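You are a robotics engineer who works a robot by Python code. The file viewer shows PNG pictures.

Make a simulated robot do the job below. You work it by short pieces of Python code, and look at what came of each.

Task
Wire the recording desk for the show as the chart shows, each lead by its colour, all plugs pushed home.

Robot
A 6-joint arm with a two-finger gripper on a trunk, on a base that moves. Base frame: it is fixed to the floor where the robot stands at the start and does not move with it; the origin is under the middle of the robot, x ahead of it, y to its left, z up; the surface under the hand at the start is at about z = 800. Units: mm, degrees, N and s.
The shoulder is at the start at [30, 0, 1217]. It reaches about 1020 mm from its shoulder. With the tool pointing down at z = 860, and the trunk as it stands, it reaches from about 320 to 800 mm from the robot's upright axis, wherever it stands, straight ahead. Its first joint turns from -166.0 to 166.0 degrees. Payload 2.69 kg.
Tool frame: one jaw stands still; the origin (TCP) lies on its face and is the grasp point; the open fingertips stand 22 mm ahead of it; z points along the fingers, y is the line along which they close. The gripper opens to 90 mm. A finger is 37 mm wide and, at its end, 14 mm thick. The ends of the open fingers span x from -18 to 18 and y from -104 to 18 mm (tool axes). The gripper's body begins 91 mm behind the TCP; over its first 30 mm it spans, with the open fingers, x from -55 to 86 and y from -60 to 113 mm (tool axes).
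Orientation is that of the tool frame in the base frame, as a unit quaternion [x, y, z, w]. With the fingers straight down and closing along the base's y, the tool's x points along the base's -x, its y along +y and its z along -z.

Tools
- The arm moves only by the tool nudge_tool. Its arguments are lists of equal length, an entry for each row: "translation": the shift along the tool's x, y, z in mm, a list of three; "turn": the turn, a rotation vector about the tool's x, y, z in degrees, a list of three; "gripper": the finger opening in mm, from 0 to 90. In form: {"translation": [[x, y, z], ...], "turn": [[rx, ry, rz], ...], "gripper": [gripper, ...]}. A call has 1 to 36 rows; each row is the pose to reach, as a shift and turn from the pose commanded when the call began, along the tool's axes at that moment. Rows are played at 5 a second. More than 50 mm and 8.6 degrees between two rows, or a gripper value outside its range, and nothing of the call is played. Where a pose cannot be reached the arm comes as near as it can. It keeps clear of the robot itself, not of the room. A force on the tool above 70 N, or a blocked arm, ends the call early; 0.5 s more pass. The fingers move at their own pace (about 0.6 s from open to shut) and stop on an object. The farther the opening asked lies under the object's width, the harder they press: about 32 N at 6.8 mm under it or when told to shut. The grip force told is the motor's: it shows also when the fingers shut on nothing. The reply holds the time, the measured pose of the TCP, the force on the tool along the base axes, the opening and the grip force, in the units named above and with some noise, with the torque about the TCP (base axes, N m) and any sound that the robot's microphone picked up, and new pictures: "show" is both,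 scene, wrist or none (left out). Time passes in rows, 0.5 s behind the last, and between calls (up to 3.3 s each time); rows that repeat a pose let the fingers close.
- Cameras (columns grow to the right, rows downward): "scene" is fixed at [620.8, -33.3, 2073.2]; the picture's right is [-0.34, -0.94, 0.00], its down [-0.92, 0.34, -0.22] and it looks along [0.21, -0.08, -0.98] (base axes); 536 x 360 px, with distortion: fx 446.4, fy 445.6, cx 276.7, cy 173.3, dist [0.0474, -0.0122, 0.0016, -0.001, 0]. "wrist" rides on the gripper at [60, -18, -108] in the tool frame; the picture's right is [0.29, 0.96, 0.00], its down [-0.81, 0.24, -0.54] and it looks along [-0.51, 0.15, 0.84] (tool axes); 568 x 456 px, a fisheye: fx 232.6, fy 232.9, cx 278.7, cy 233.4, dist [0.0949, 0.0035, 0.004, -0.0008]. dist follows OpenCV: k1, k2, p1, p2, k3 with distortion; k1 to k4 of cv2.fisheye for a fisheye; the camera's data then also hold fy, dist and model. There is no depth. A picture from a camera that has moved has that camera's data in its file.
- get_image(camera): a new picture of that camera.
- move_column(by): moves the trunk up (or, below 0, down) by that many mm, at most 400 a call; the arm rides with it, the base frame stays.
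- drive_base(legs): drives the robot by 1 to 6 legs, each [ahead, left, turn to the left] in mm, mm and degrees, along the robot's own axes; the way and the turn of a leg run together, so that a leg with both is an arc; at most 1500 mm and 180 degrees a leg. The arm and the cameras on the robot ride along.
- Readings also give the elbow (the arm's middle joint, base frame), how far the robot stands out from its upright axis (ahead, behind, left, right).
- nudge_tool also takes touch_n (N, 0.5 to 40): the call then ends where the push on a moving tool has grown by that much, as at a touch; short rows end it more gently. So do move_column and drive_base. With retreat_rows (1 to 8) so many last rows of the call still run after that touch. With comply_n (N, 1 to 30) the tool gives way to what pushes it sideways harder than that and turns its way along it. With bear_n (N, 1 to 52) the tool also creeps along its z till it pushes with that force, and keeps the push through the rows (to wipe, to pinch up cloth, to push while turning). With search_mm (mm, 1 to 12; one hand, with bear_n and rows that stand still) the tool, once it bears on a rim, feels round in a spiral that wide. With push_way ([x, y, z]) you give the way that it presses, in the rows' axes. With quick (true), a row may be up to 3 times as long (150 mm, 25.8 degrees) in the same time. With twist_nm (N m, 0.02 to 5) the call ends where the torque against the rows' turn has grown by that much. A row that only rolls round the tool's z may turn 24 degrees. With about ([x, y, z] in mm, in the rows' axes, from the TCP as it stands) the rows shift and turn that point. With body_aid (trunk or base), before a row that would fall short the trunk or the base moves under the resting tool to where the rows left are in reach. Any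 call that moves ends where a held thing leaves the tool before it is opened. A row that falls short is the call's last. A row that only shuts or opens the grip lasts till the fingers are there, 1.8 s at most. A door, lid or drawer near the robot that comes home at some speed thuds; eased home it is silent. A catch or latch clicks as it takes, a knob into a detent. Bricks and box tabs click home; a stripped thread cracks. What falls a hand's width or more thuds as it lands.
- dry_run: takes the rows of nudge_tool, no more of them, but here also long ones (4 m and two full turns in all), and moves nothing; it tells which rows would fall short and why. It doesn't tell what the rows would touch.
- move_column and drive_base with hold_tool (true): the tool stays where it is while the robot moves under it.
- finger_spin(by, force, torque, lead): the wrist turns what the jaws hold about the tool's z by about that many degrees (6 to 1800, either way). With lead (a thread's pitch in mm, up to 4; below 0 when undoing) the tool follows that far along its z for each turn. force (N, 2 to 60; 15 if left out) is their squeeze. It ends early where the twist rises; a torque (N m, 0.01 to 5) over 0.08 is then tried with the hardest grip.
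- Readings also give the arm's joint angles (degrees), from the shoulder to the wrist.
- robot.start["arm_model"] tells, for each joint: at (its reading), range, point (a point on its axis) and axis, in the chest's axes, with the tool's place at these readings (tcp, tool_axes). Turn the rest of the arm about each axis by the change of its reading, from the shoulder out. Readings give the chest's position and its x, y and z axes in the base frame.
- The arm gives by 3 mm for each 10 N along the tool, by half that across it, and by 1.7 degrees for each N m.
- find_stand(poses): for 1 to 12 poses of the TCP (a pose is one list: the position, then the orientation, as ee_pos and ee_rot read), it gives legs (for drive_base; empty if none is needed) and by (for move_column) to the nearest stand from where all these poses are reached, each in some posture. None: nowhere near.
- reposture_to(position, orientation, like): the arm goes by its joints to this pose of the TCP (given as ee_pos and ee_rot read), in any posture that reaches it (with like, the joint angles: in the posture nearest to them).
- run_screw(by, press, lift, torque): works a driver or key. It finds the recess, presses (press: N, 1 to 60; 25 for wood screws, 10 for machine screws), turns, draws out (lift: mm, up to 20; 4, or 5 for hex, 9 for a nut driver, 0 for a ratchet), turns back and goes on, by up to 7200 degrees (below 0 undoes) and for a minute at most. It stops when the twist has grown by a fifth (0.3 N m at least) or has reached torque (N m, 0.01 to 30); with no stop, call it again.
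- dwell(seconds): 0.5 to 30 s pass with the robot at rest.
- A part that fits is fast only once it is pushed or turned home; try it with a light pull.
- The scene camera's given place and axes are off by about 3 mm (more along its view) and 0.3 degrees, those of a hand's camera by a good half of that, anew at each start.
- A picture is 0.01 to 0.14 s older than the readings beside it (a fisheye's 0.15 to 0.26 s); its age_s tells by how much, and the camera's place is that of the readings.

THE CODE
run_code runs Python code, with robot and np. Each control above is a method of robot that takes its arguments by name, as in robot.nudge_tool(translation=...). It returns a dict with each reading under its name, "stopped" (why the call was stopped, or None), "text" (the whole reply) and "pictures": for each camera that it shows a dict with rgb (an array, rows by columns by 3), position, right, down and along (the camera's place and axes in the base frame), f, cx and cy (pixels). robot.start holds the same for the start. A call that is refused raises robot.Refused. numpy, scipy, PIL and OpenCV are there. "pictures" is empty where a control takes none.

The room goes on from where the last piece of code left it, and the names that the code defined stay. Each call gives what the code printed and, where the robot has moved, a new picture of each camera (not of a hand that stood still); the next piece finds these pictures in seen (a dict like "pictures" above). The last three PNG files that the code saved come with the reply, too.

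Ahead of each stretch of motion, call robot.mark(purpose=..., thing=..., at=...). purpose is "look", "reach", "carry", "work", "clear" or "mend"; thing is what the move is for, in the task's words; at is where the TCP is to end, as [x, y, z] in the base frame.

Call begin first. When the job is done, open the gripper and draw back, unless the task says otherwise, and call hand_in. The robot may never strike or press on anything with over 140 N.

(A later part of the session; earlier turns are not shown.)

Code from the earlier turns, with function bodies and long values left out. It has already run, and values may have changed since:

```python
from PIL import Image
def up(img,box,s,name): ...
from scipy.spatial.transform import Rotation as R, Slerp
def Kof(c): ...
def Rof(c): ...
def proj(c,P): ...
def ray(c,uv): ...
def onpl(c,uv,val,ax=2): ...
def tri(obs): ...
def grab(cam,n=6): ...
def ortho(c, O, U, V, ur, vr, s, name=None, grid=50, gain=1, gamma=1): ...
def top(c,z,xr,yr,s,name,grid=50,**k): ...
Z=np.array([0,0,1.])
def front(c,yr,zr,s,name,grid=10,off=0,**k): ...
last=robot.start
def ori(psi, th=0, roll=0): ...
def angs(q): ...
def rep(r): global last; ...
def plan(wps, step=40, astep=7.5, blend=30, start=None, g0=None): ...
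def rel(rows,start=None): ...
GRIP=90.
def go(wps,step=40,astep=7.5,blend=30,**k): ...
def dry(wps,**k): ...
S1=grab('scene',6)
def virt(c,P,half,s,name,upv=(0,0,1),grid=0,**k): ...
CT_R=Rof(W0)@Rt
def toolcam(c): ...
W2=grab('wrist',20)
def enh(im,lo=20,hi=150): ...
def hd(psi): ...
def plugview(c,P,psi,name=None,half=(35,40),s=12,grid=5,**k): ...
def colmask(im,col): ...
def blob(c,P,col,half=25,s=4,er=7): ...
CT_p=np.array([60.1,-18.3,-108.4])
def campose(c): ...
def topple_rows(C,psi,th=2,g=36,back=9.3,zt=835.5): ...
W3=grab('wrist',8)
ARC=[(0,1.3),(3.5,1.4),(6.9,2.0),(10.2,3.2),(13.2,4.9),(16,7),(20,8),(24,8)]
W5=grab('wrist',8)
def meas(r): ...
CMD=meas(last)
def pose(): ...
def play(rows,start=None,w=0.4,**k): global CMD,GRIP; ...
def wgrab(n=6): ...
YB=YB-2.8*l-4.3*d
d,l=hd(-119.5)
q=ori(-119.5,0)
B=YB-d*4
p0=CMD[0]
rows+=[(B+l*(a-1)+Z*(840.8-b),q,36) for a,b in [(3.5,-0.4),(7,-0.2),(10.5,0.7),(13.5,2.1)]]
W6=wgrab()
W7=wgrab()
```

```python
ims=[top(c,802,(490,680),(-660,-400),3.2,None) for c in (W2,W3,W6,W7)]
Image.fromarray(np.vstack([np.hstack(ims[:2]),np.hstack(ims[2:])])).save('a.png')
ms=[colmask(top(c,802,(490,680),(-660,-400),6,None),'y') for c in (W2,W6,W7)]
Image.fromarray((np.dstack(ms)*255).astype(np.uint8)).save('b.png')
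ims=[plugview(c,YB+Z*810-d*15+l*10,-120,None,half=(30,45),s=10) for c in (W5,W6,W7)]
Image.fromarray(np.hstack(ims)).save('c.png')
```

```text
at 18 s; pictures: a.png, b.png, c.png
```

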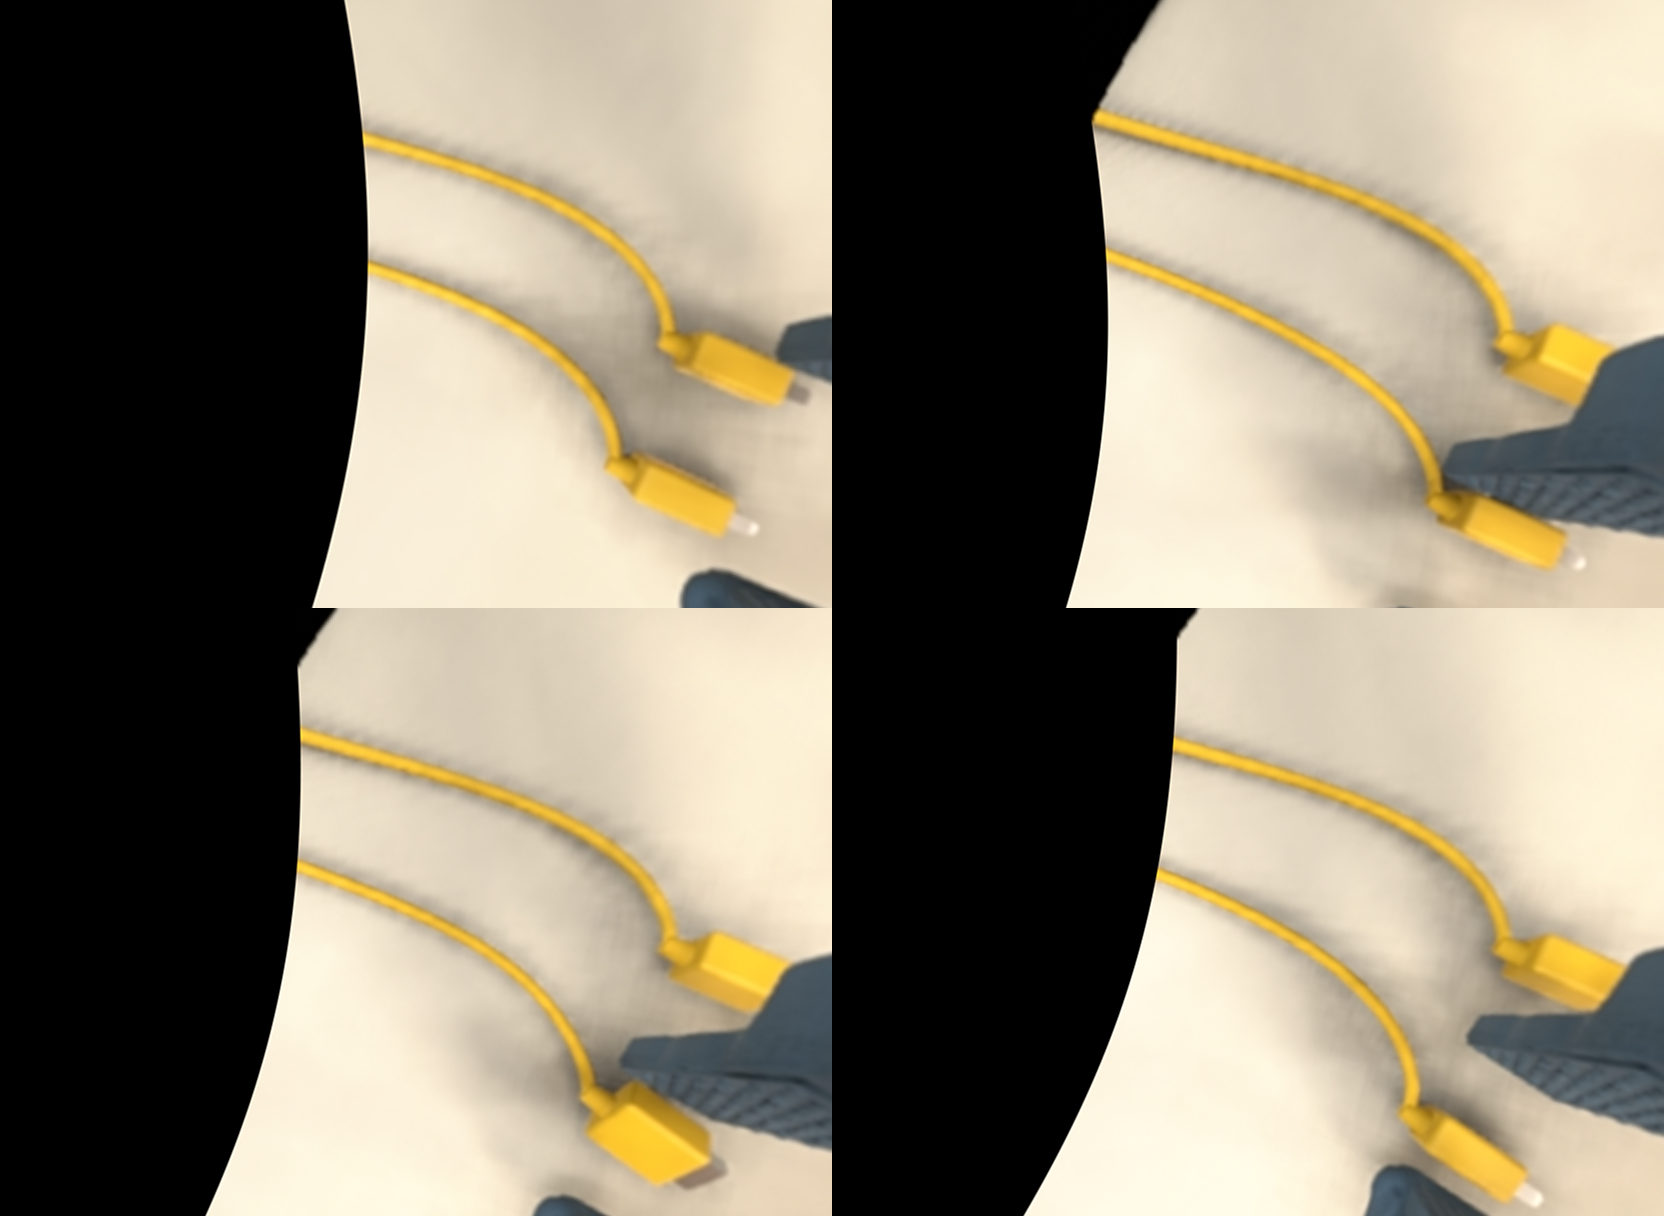

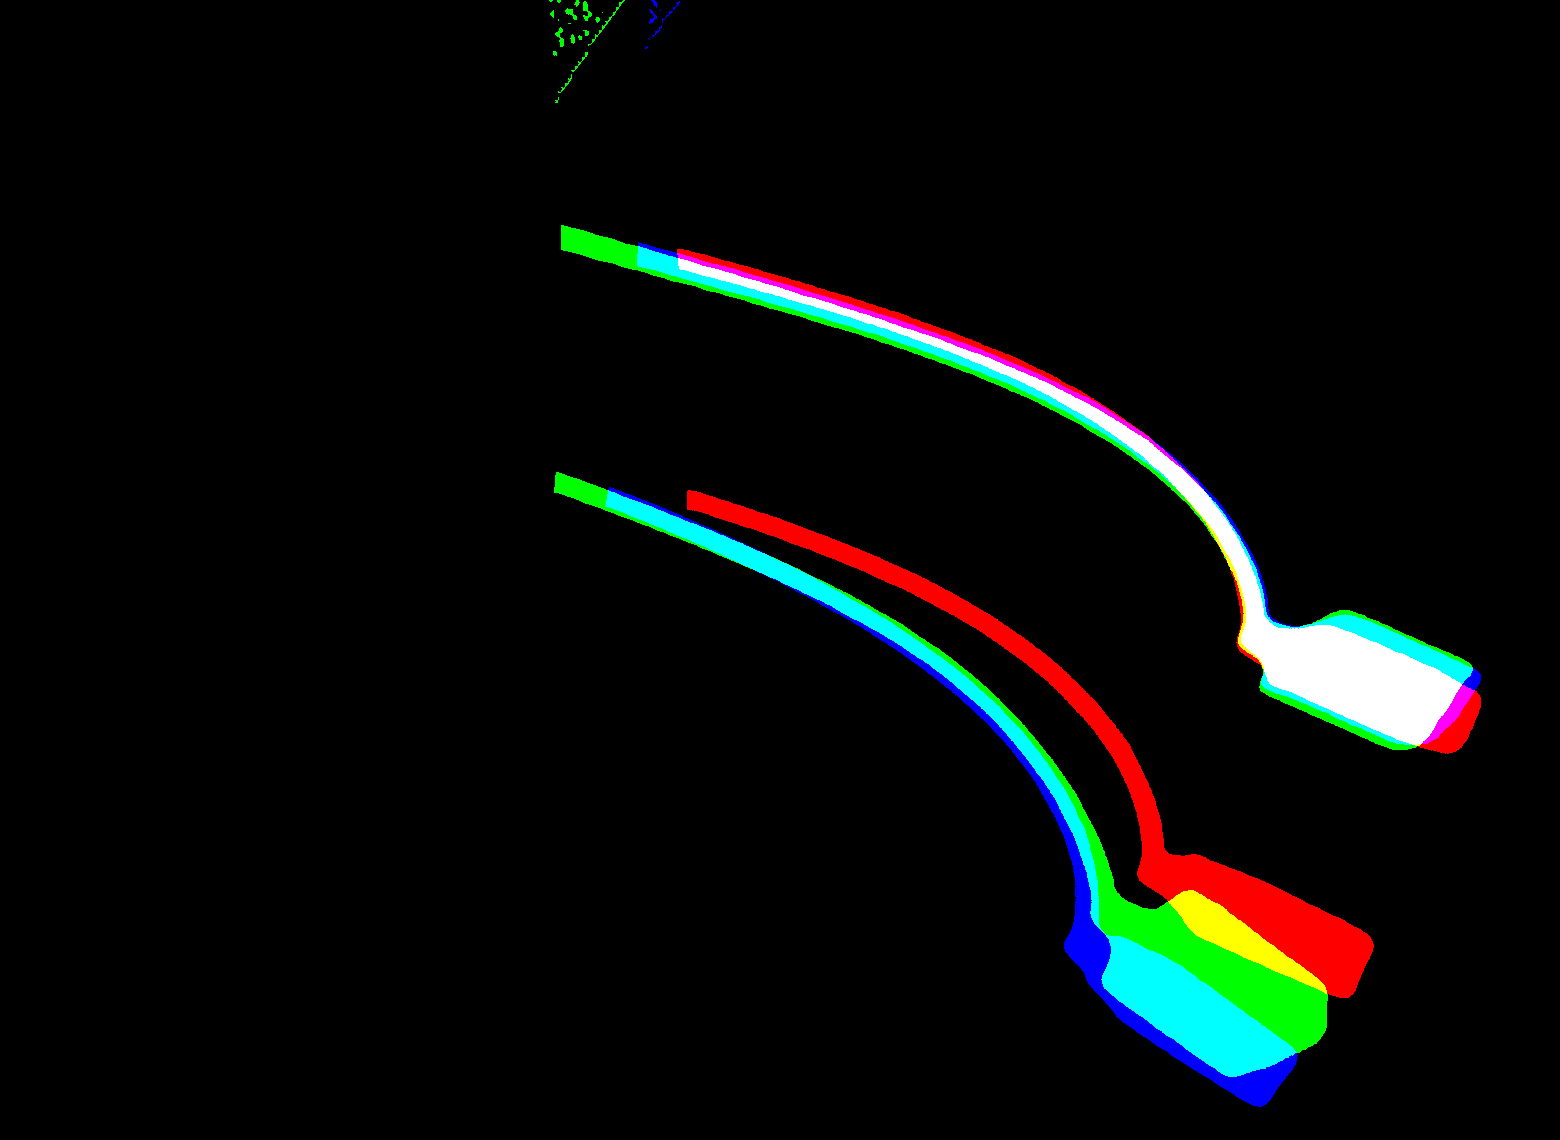

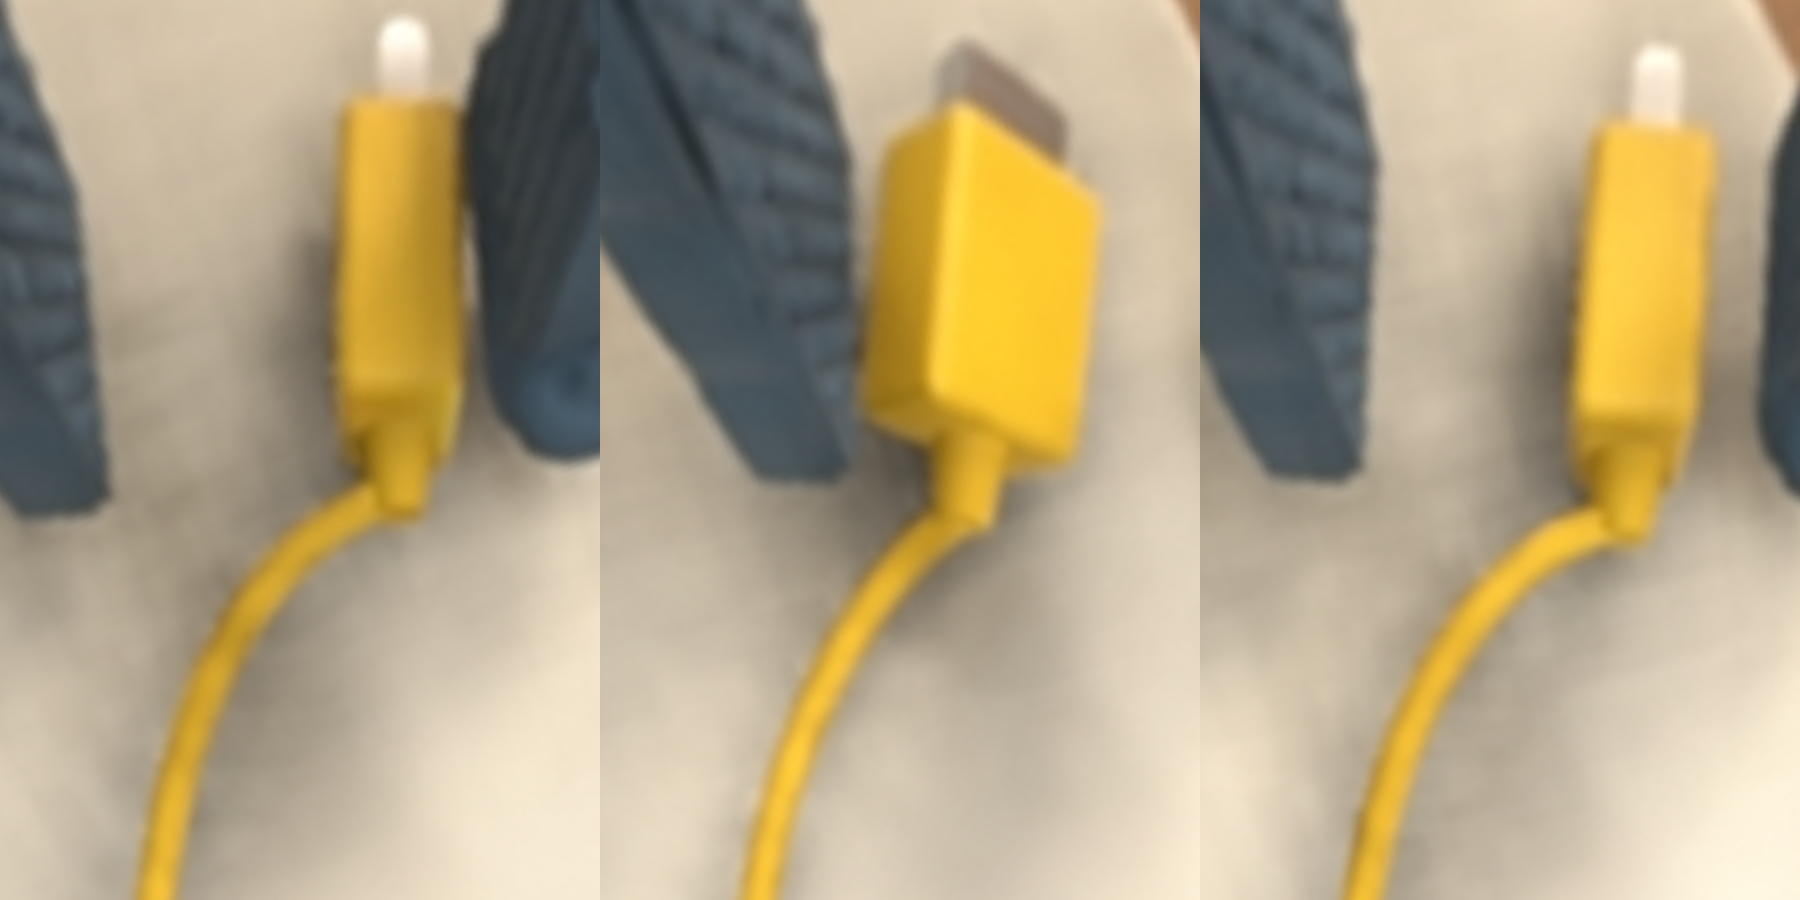

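```python
ortho(toolcam(W7),[17,0,0],[0,1,0],[0,0,1],(-70,20),(-45,35),14,'a.png',5,gain=1.3)
S2=grab('scene',8)
top(S2,900,(430,720),(-760,-480),4,'b.png',20,gain=1.6)
top(S1,1290,(680,900),(-380,-120),4,'c.png',20,gain=1.6)
print(CMD[0],angs(CMD[1]))
```

```text
[ 535.68113152 -605.19286888  836.13621165] [-1.2303e+02  9.4000e-01 -2.0000e-02]
at 18 s; pictures: a.png, b.png, c.png
```

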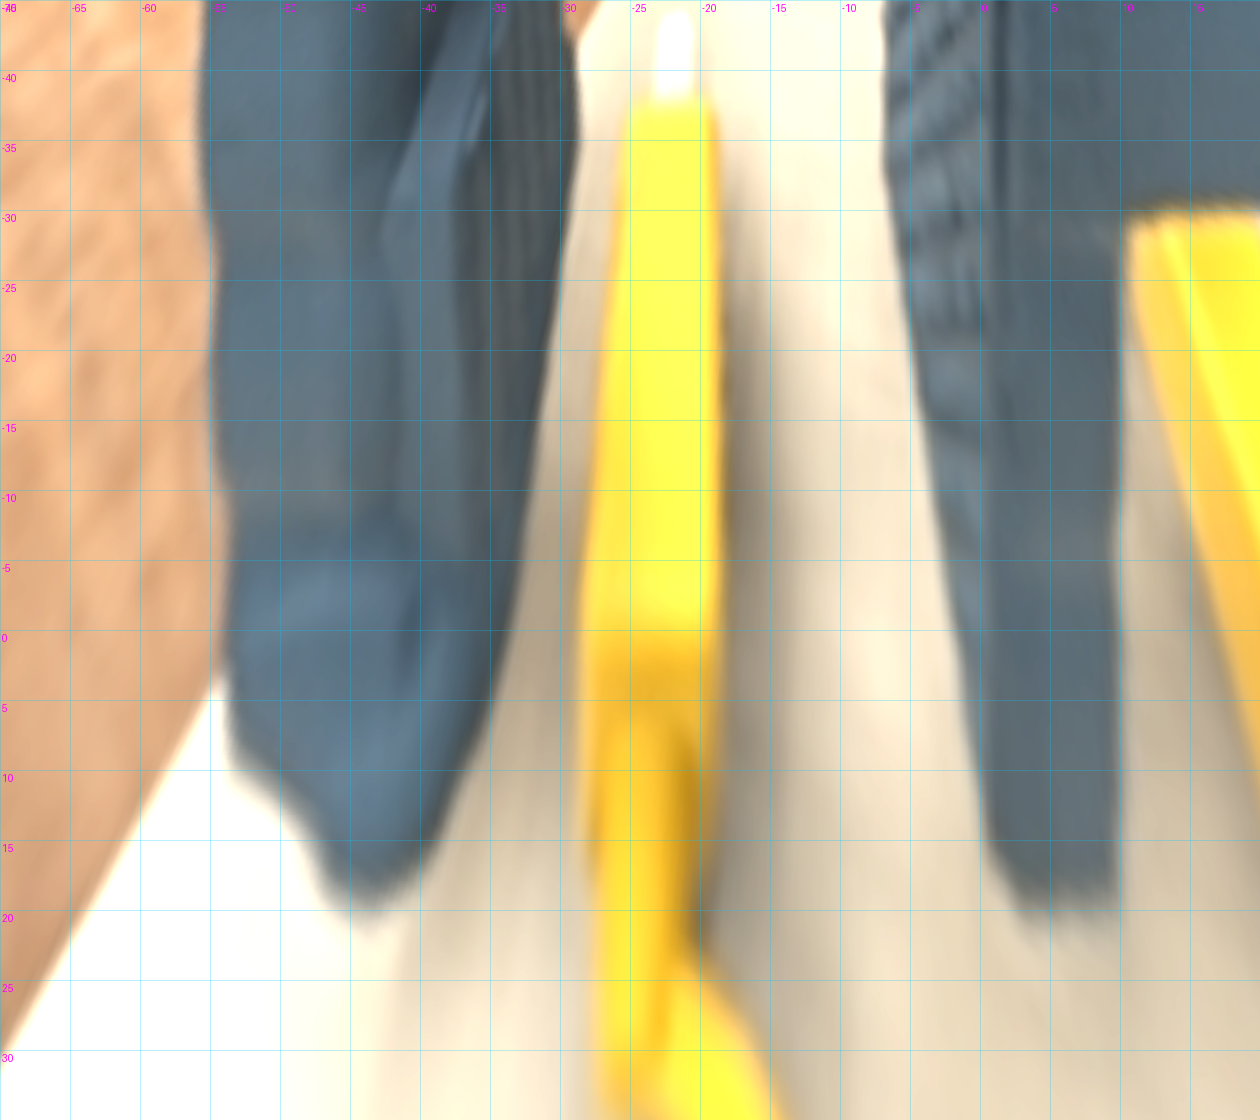

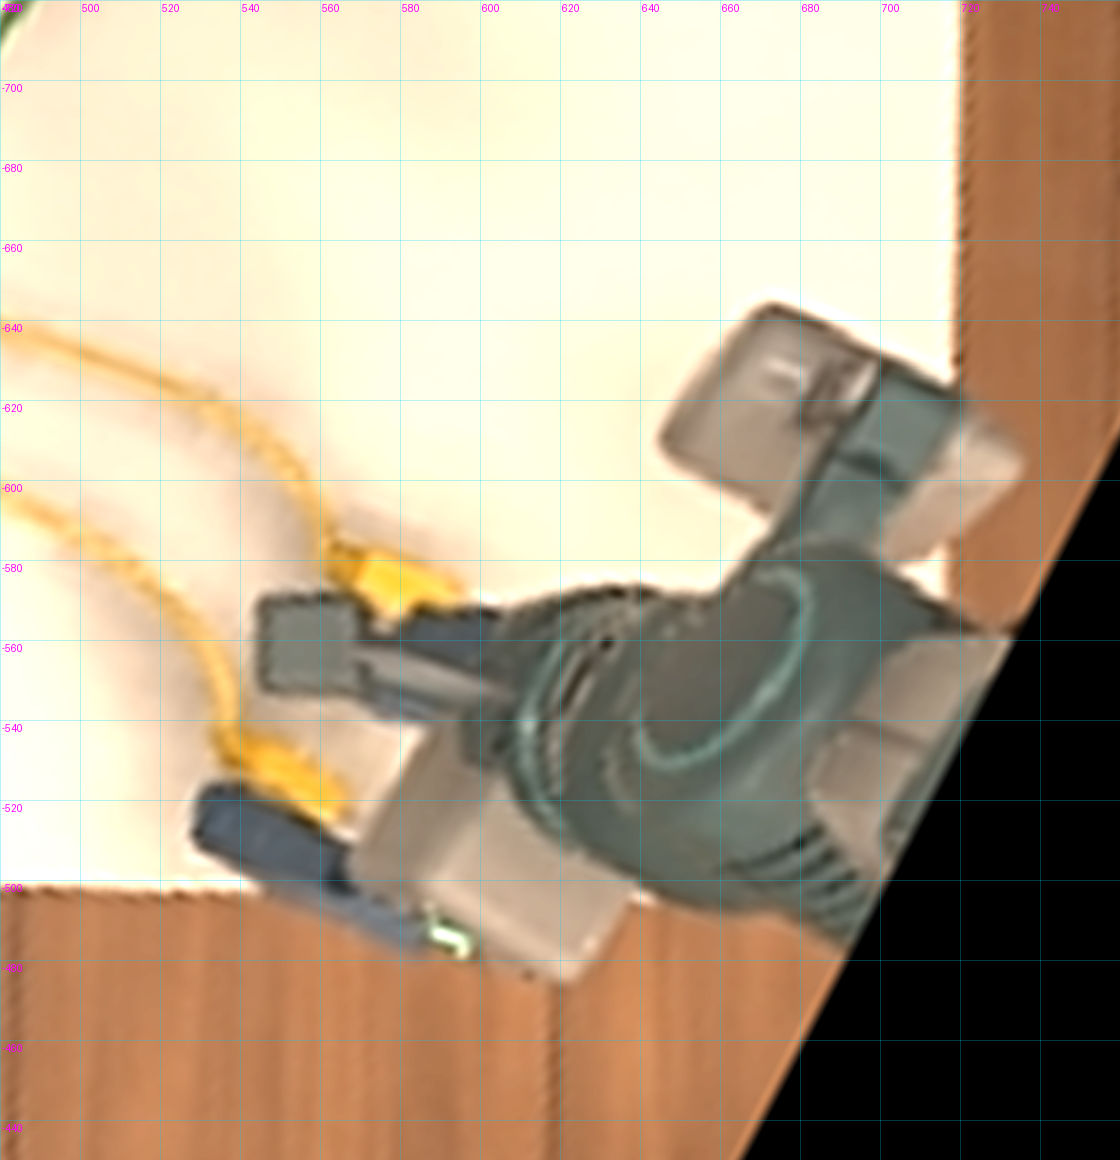

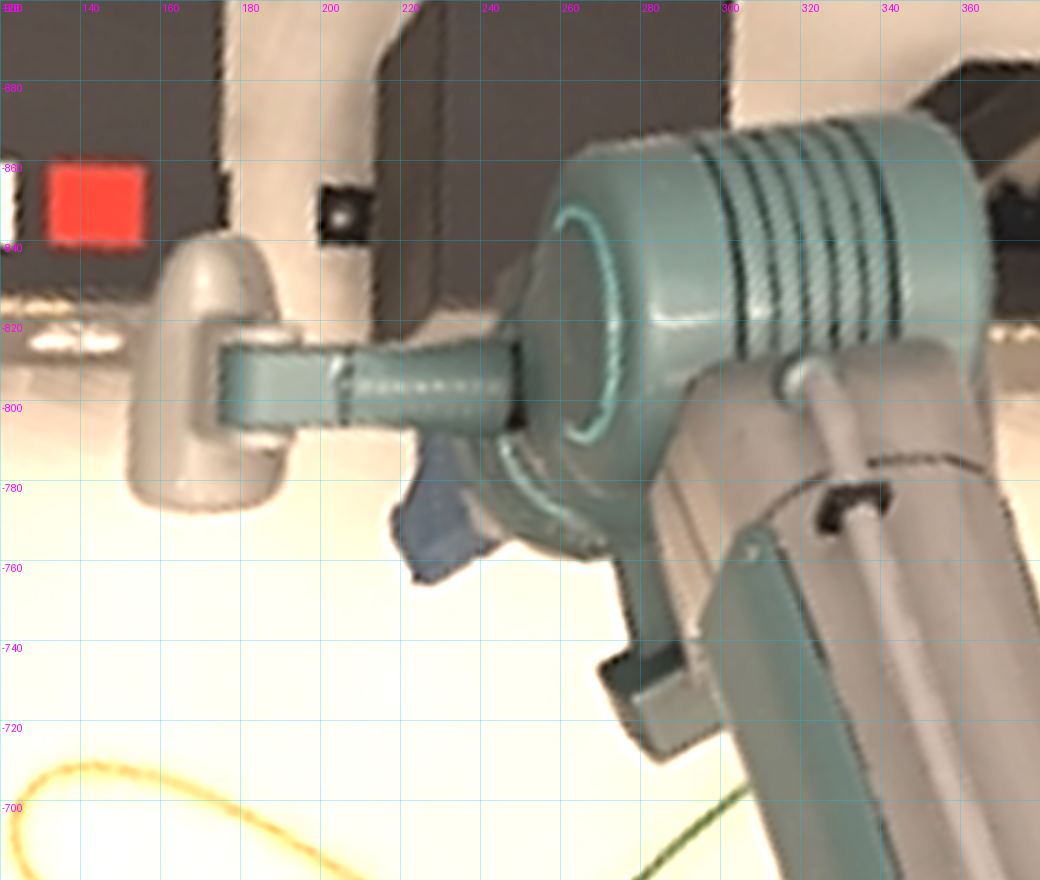

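```python
d,l=hd(-123); YB=YB-4.1*l-2.5*d
d,l=hd(-124.5); q=ori(-124.5,0); B=YB-d*7+l*31.2
print(YB,B)
p0=CMD[0]
robot.mark(purpose='mend',thing='yellow lead, first plug: tip it flat away from the bend of its lead',at=np.round(B-l*18+Z*830).tolist())
rows=[(p0+Z*7,ori(-124,0),36),(B-l*3+Z*849,q,36),(B+Z*849,q,27),(B+Z*848,q,27)]+[(B+Z*z,q,27) for z in np.arange(847,836.5,-1)]
r=play(rows,touch_n=2)
W8=wgrab()
plugview(W8,YB+Z*820.5,-124.5,'a.png',half=(60,35),s=10)
```

```text
[ 513.4641037  -593.77410728    0.        ] [ 543.14168444 -605.67709855    0.        ]
t 21.4 pos [544.1, -605.1, 838.0] psi/th/roll [-1.2446e+02  1.0000e-01 -5.0000e-02] F [-0.1, 0.5, 1.0] T [-0.01, 0.02, -0.03] open 26.8 gf 0.1 stop stopped in row 15: the force on the tool changed by as much as was asked; the commanded pose now lies on the row's line, as far along as the tool got
   | joints allow a turn about the tool's z of: [90.0, -260.0]
   | stopped in row 15: the force on the tool changed by as much as was asked; the commanded pose now lies on the row's line, as far along as the tool got
   aim [ 543.1 -605.7  837. ] meas [ 544.7 -605.3  838. ] [-1.2447e+02  8.0000e-02  4.0000e-02]
at 21 s; pictures: scene, wrist, a.png
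```

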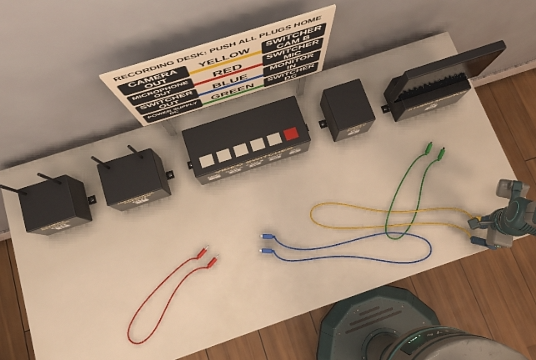

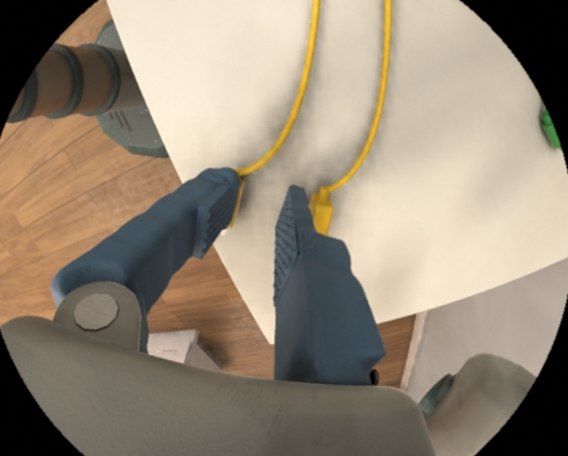

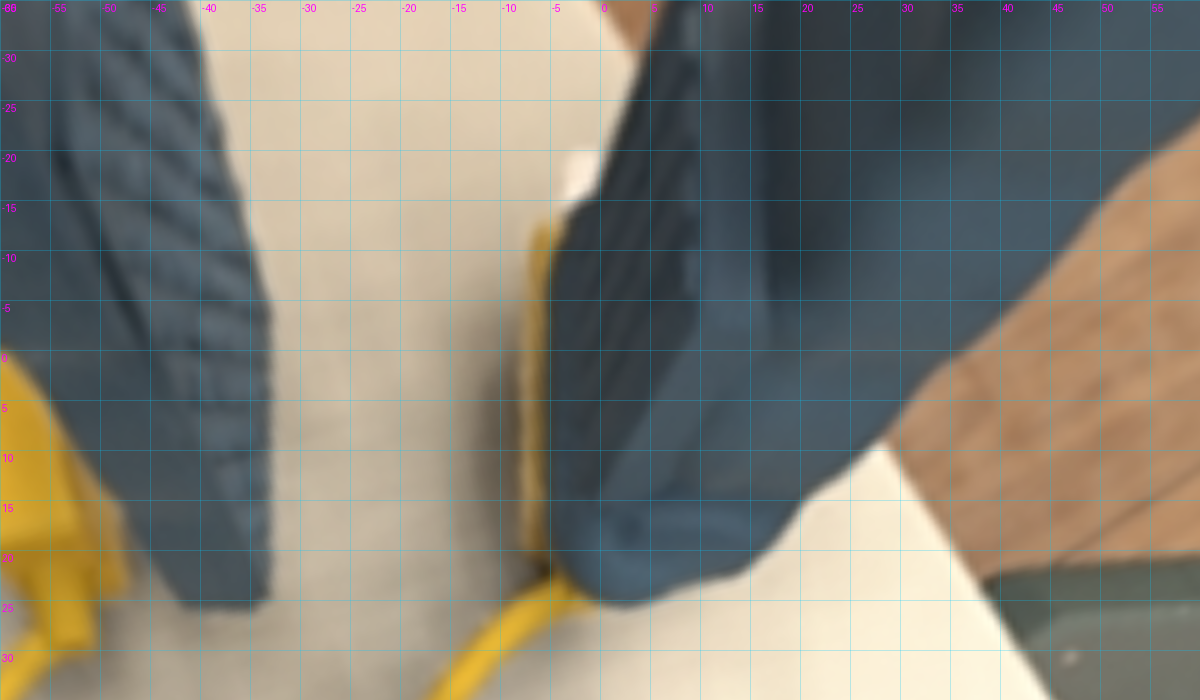

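```python
p0,q0=CMD
rows=[(p0-l*a-Z*b,q0,27) for a,b in [(0,1.6),(4,1.6),(8,2),(11.5,3.2),(14.5,5),(16.5,7.5),(18,10)]]
r=play(rows)
W9=wgrab()
plugview(W9,YB+Z*811,-124.5,'a.png',half=(60,35),s=10)
```

```text
t 23.2 pos [528.2, -595.2, 828.9] psi/th/roll [-1.2446e+02  5.0000e-02  1.0000e-01] F [0.0, 0.6, -0.7] T [-0.03, -0.02, 0.01] open 26.8 gf 0.0 stop None
   | joints allow a turn about the tool's z of: [90.0, -260.0]
   aim [ 529.9 -595.1  828. ] meas [ 528.6 -595.4  828.7] [-1.2447e+02  6.0000e-02  1.4000e-01]
at 23 s; pictures: scene, wrist, a.png
```

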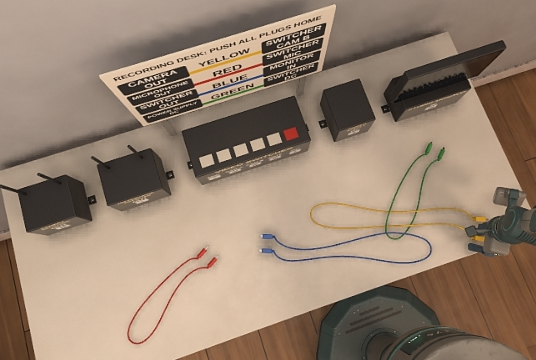

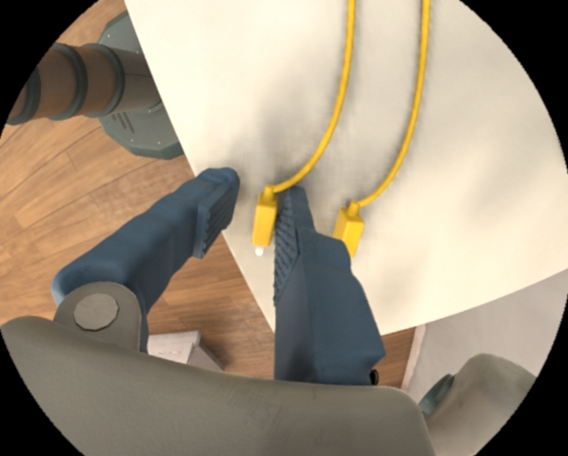

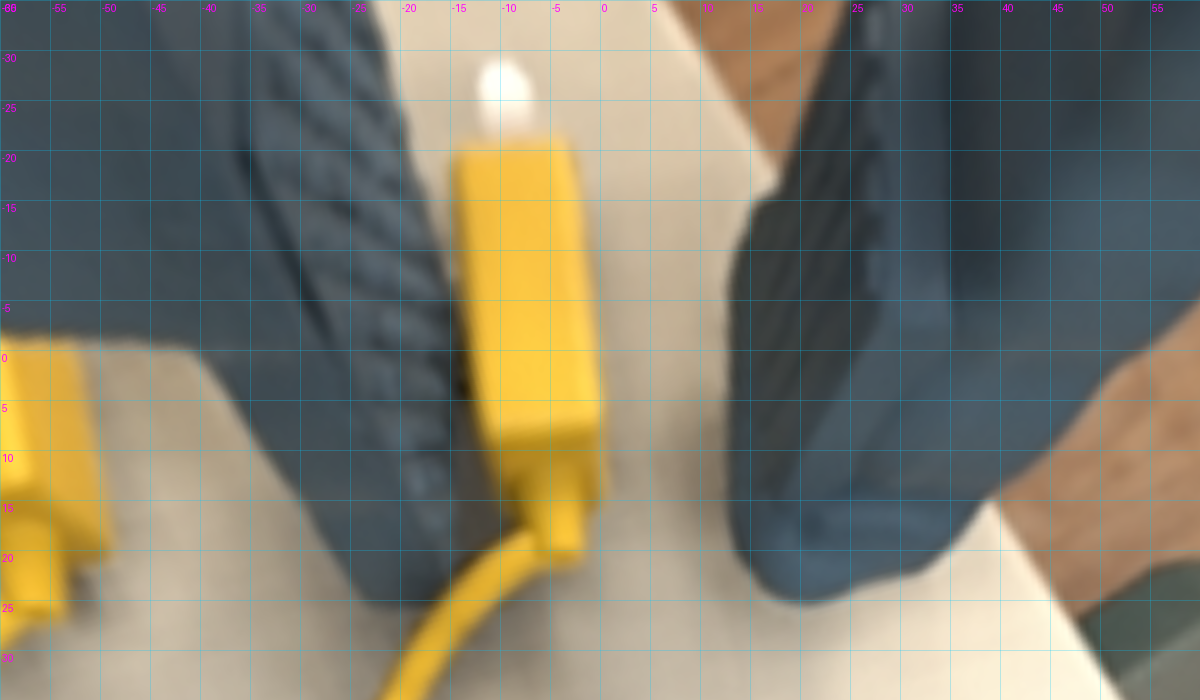

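```python
YB=YB+6.4*l+0.5*d
d,l=hd(-117.3); q=ori(-117.3,0); B=YB-d*9+l*21.8
p0=CMD[0]
robot.mark(purpose='mend',thing='yellow lead, first plug: roll it flat between the jaws',at=np.round(B-l*21+Z*823).tolist())
ROLL=[(0,0),(4.5,0),(9,0.7),(13,2.3),(16.5,4.7),(19,7.3),(20.5,9.8),(21,11.7)]
rows=[(p0+l*3+Z*7,ori(-121,0),27),(B-l*6+Z*842,q,27),(B+Z*842,q,16.5),(B+Z*841,q,16.5),(B+Z*839.5,q,16.5),(B+Z*837.5,q,16.5),(B+Z*835.5,q,16.5)]
rows+=[(B-l*a+Z*(835-b),q,16.5) for a,b in ROLL]
r=play(rows)
W10=wgrab()
plugview(W10,YB+Z*811,-117.3,'a.png',half=(45,35),s=13)
```

```text
t 26.9 pos [521.1, -589.8, 827.5] psi/th/roll [-1.1764e+02  4.0000e-02 -1.6000e-01] F [-1.9, 3.1, 14.4] T [-0.06, 0.13, -0.04] open 18.8 gf 10.8 stop None
   | joints allow a turn about the tool's z of: [110.0, -260.0]
   aim [ 523.3 -590.2  823.3] meas [ 521.8 -590.   827.9] [-1.1763e+02  4.0000e-02 -1.3000e-01]
at 27 s; pictures: scene, wrist, a.png
```

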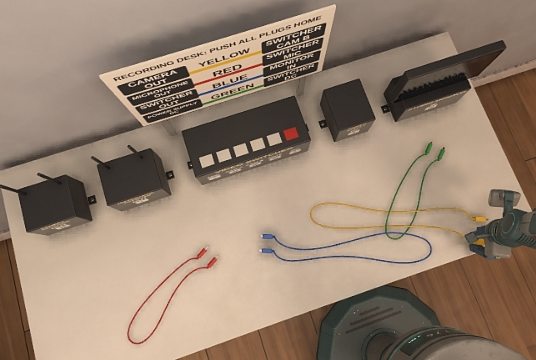

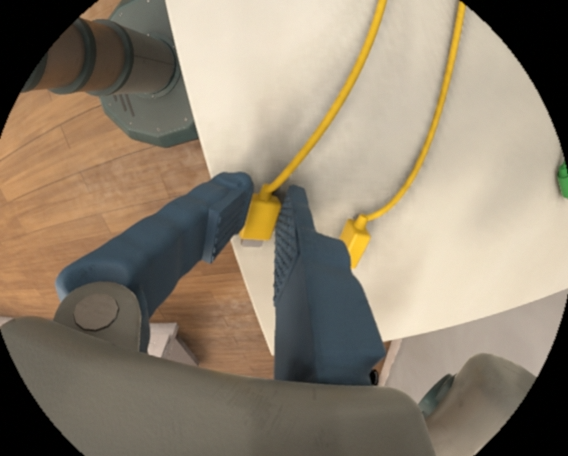

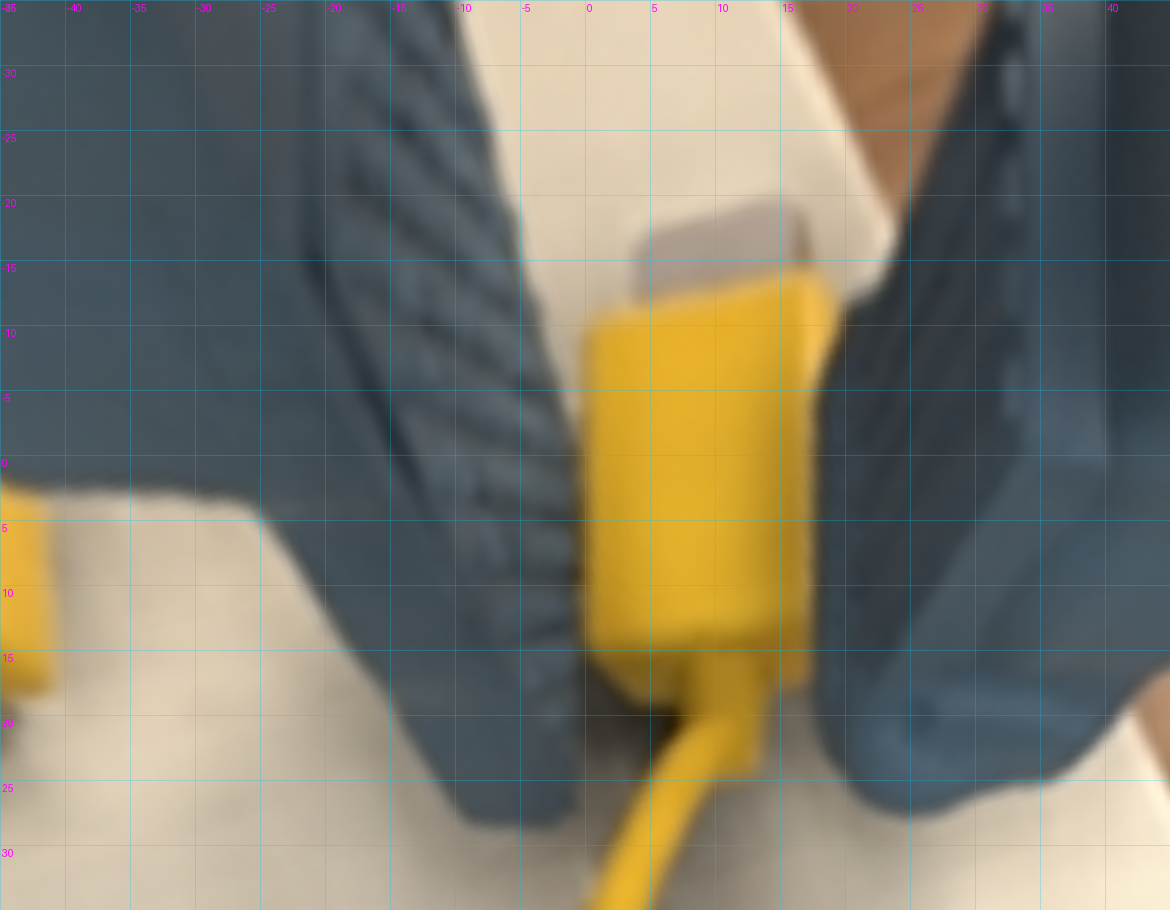

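```python
r=play([(B-l*a+Z*z,q,16.5) for a,z in [(21.5,821.3),(22,819.3),(22,817.5)]])
CMDk=CMD; CMD=meas(r); W11=wgrab(); CMD=CMDk
plugview(W11,YB+Z*811,-117.3,'a.png',half=(45,35),s=13)
```

```text
t 27.7 pos [519.2, -588.1, 822.9] psi/th/roll [-1.1764e+02 -2.0000e-02 -2.6000e-01] F [-2.7, 2.3, 16.1] T [0.04, 0.14, -0.03] open 19.7 gf 13.8 stop None
   | joints allow a turn about the tool's z of: [120.0, -260.0]
   aim [ 522.4 -589.7  817.5] meas [ 519.7 -588.4  822.7] [-1.1757e+02  2.0000e-02 -2.3000e-01]
at 28 s; pictures: scene, wrist, a.png
```

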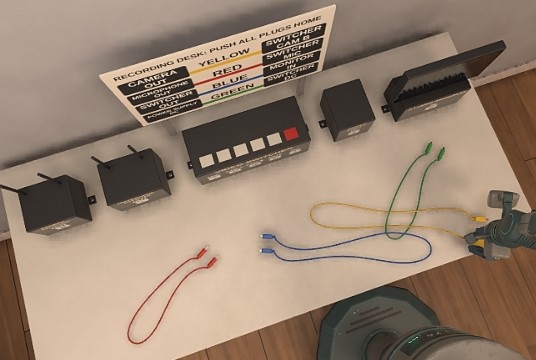

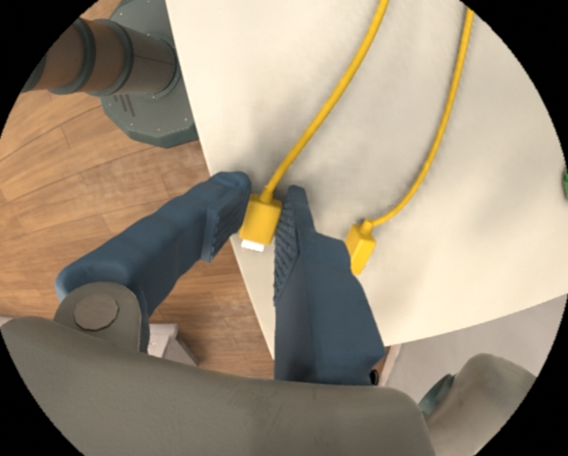

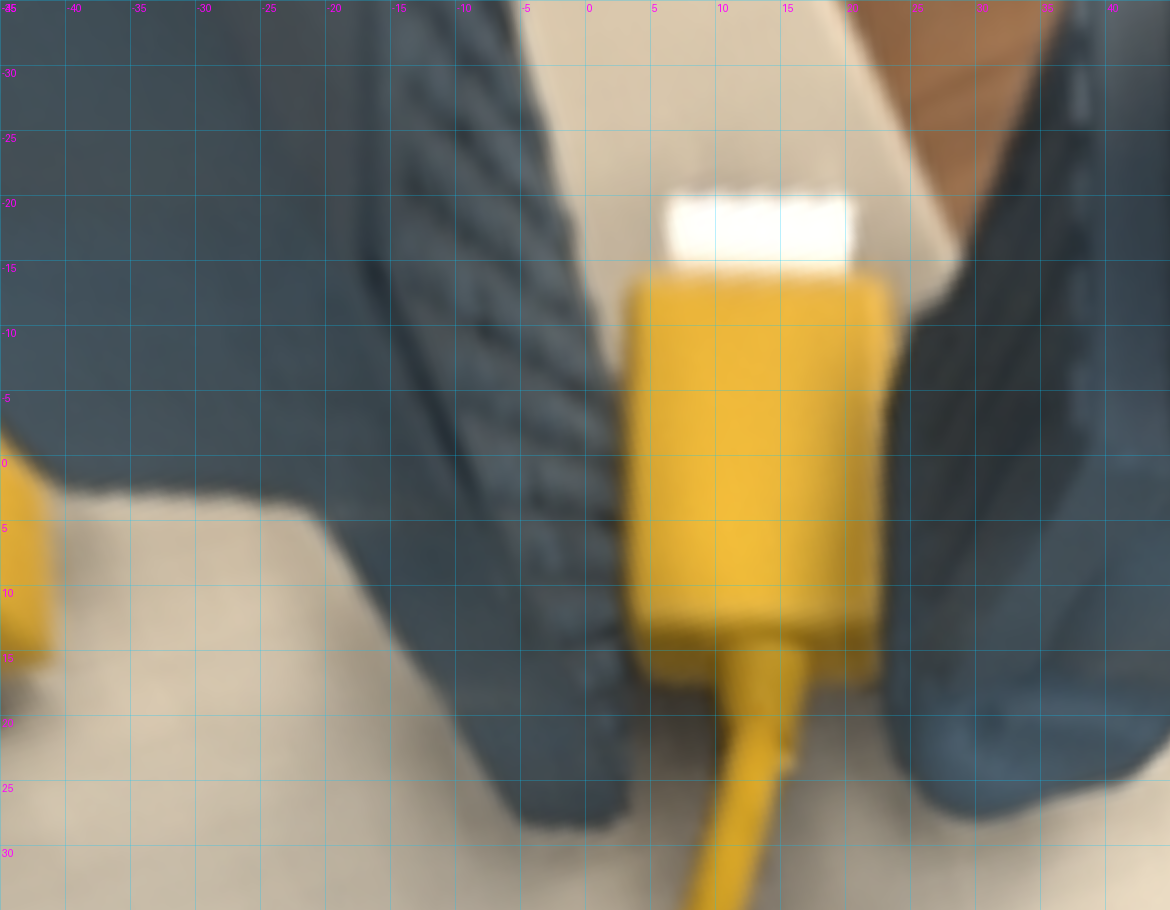

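```python
def inhand(c,name,z=11.5,s=16):
    return ortho(toolcam(c),[0,0,z],[0,-1,0],[1,0,0],(-15,40),(-50,25),s,name,5)
robot.mark(purpose='carry',thing='yellow plug to switcher CAM B',at=[876,-70,856])
P=CMD[0].copy()
r=play([(P+Z*1,q,10),(P+Z*3,q,10),(P+Z*8,q,10),(P+Z*16+[2,2,0],q,10),(P+Z*26+[5,6,0],q,10)])
W12=wgrab()
a=inhand(W11,None);b=inhand(W12,'b.png');Image.fromarray(np.hstack([a,b])).save('a.png')
```

```text
t 29.1 pos [526.9, -583.0, 842.4] psi/th/roll [-1.1748e+02 -8.0000e-02  3.1000e-01] F [0.0, -0.7, -0.7] T [0.0, 0.03, -0.01] open 19.0 gf 31.2 stop None
   | joints allow a turn about the tool's z of: [100.0, -250.0]
   aim [ 527.4 -583.7  843.5] meas [ 526.6 -583.4  843. ] [-1.1755e+02 -4.0000e-02  3.1000e-01]
at 29 s; pictures: scene, wrist, b.png, a.png
```

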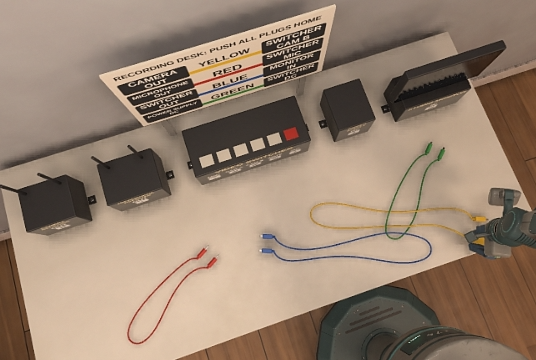

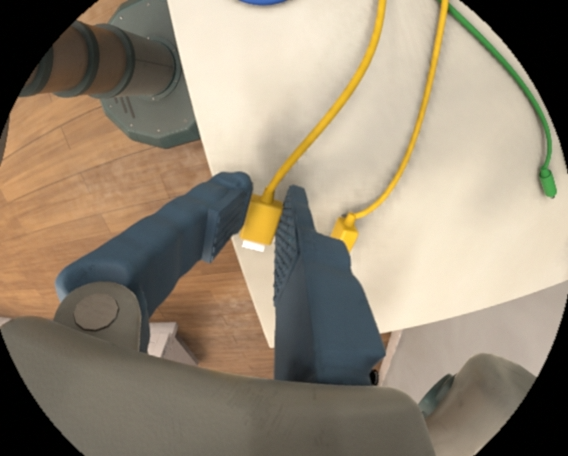

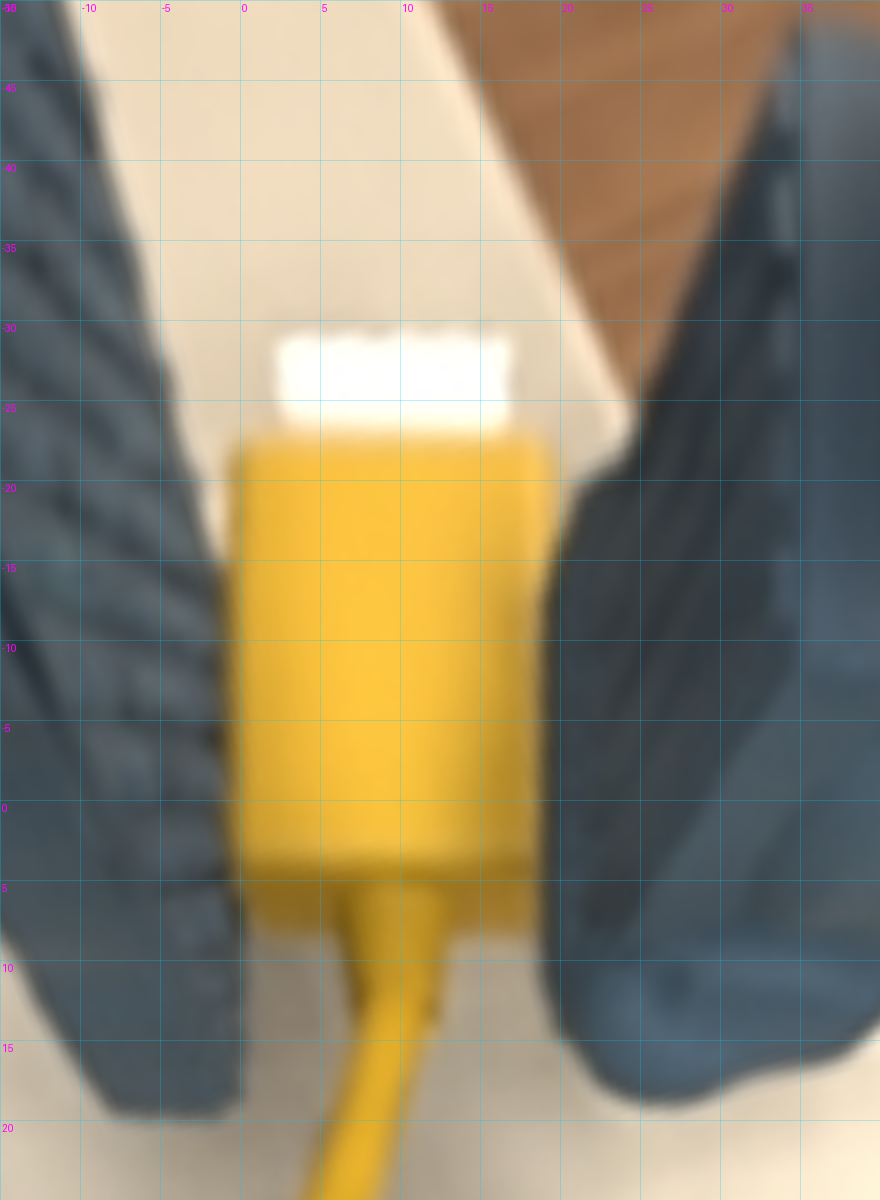

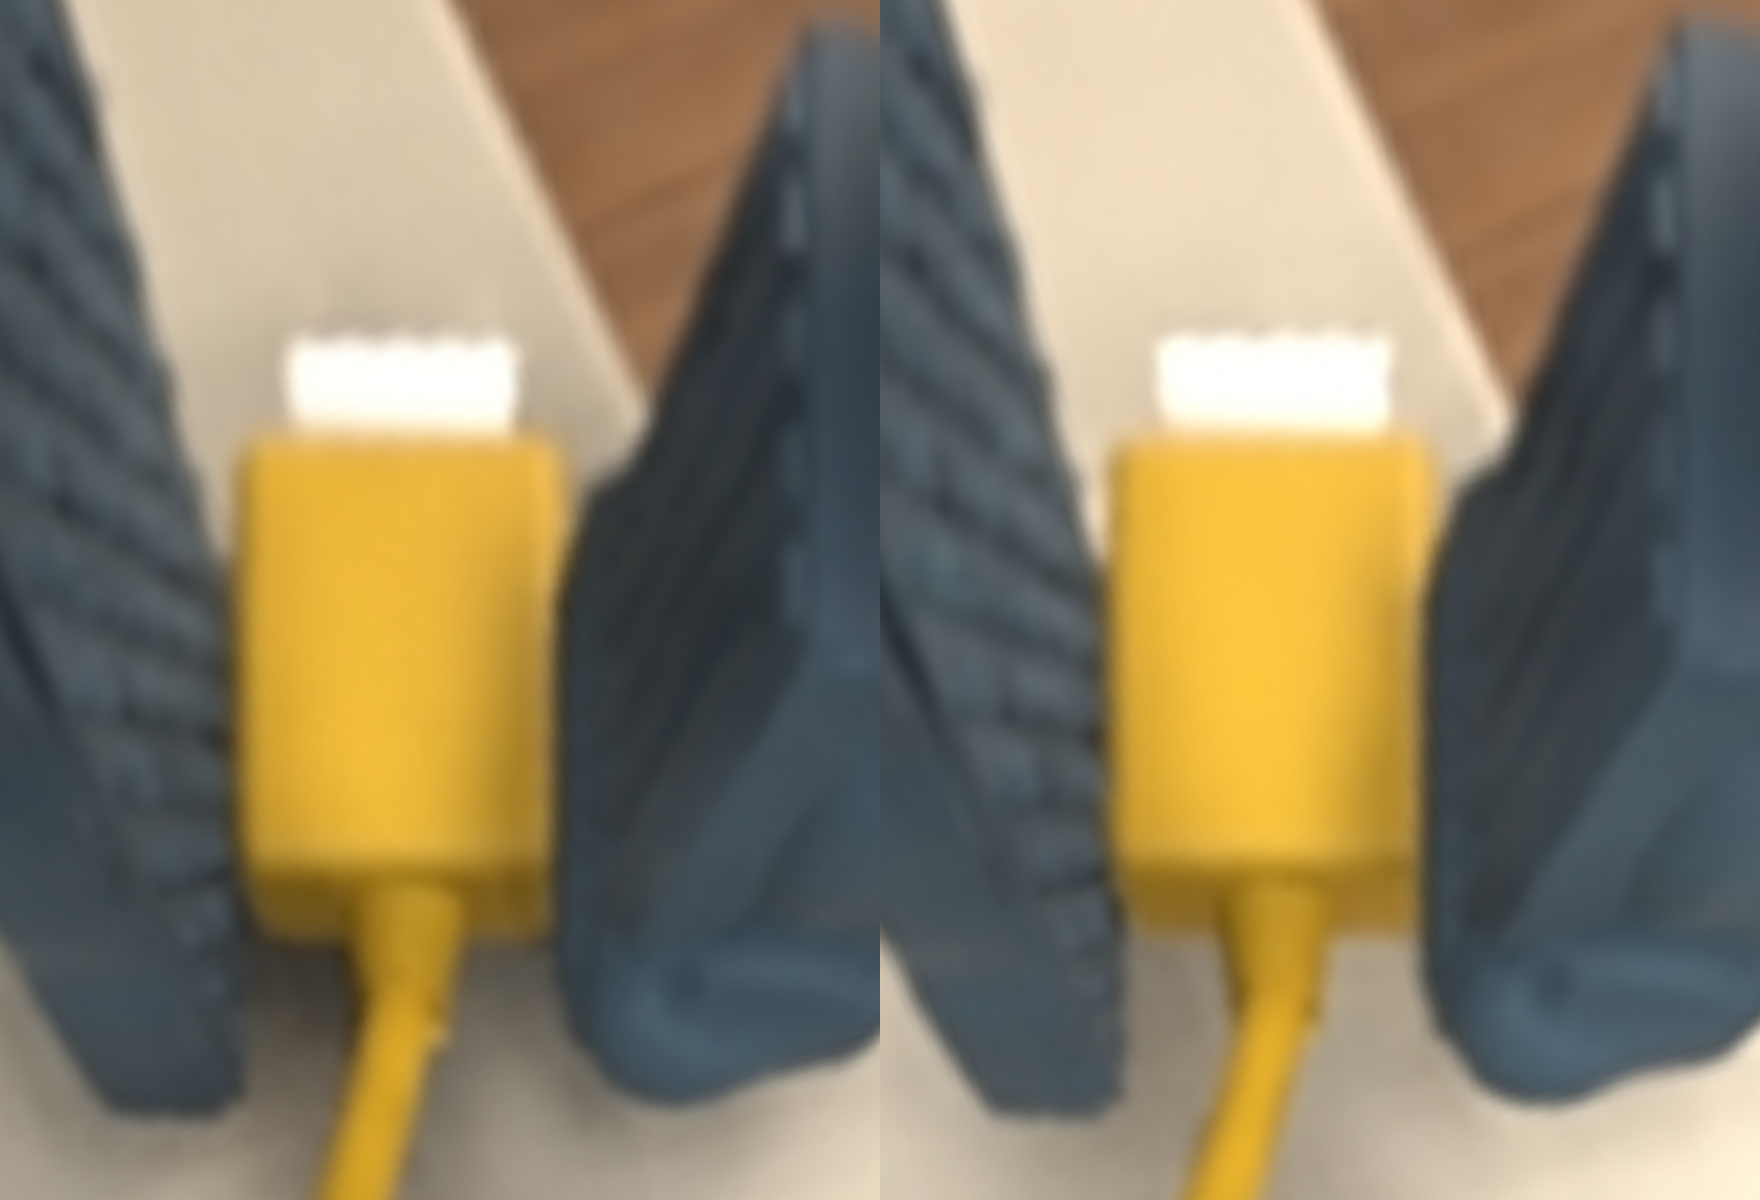

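```python
PSI=-1.25
wp=[([590,-510,895],ori(-95,0),10),([780,-170,890],ori(-15,0),10),([835,-80,865],ori(PSI,0),10),([862,-69.5,856],ori(PSI,0),10)]
dry(wp+[([910,-70.5,856],ori(PSI,0),10)])
r=go(wp)
W13=wgrab(8)
front(W13,(-160,10),(790,910),9,'a.png')
inhand(W13,'b.png',s=10)
```

```text
20 rows: every row is in reach
t 34.0 pos [860.5, -68.9, 857.5] psi/th/roll [-1.26 -0.11 -0.  ] F [-0.8, -0.1, 0.1] T [-0.03, 0.01, 0.03] open 19.0 gf 31.0 stop None
   | joints allow a turn about the tool's z of: [150.0, -190.0]
   aim [862.  -69.5 856. ] meas [860.9 -69.2 857.9] [-1.24 -0.1   0.06]
at 34 s; pictures: scene, wrist, a.png, b.png
```

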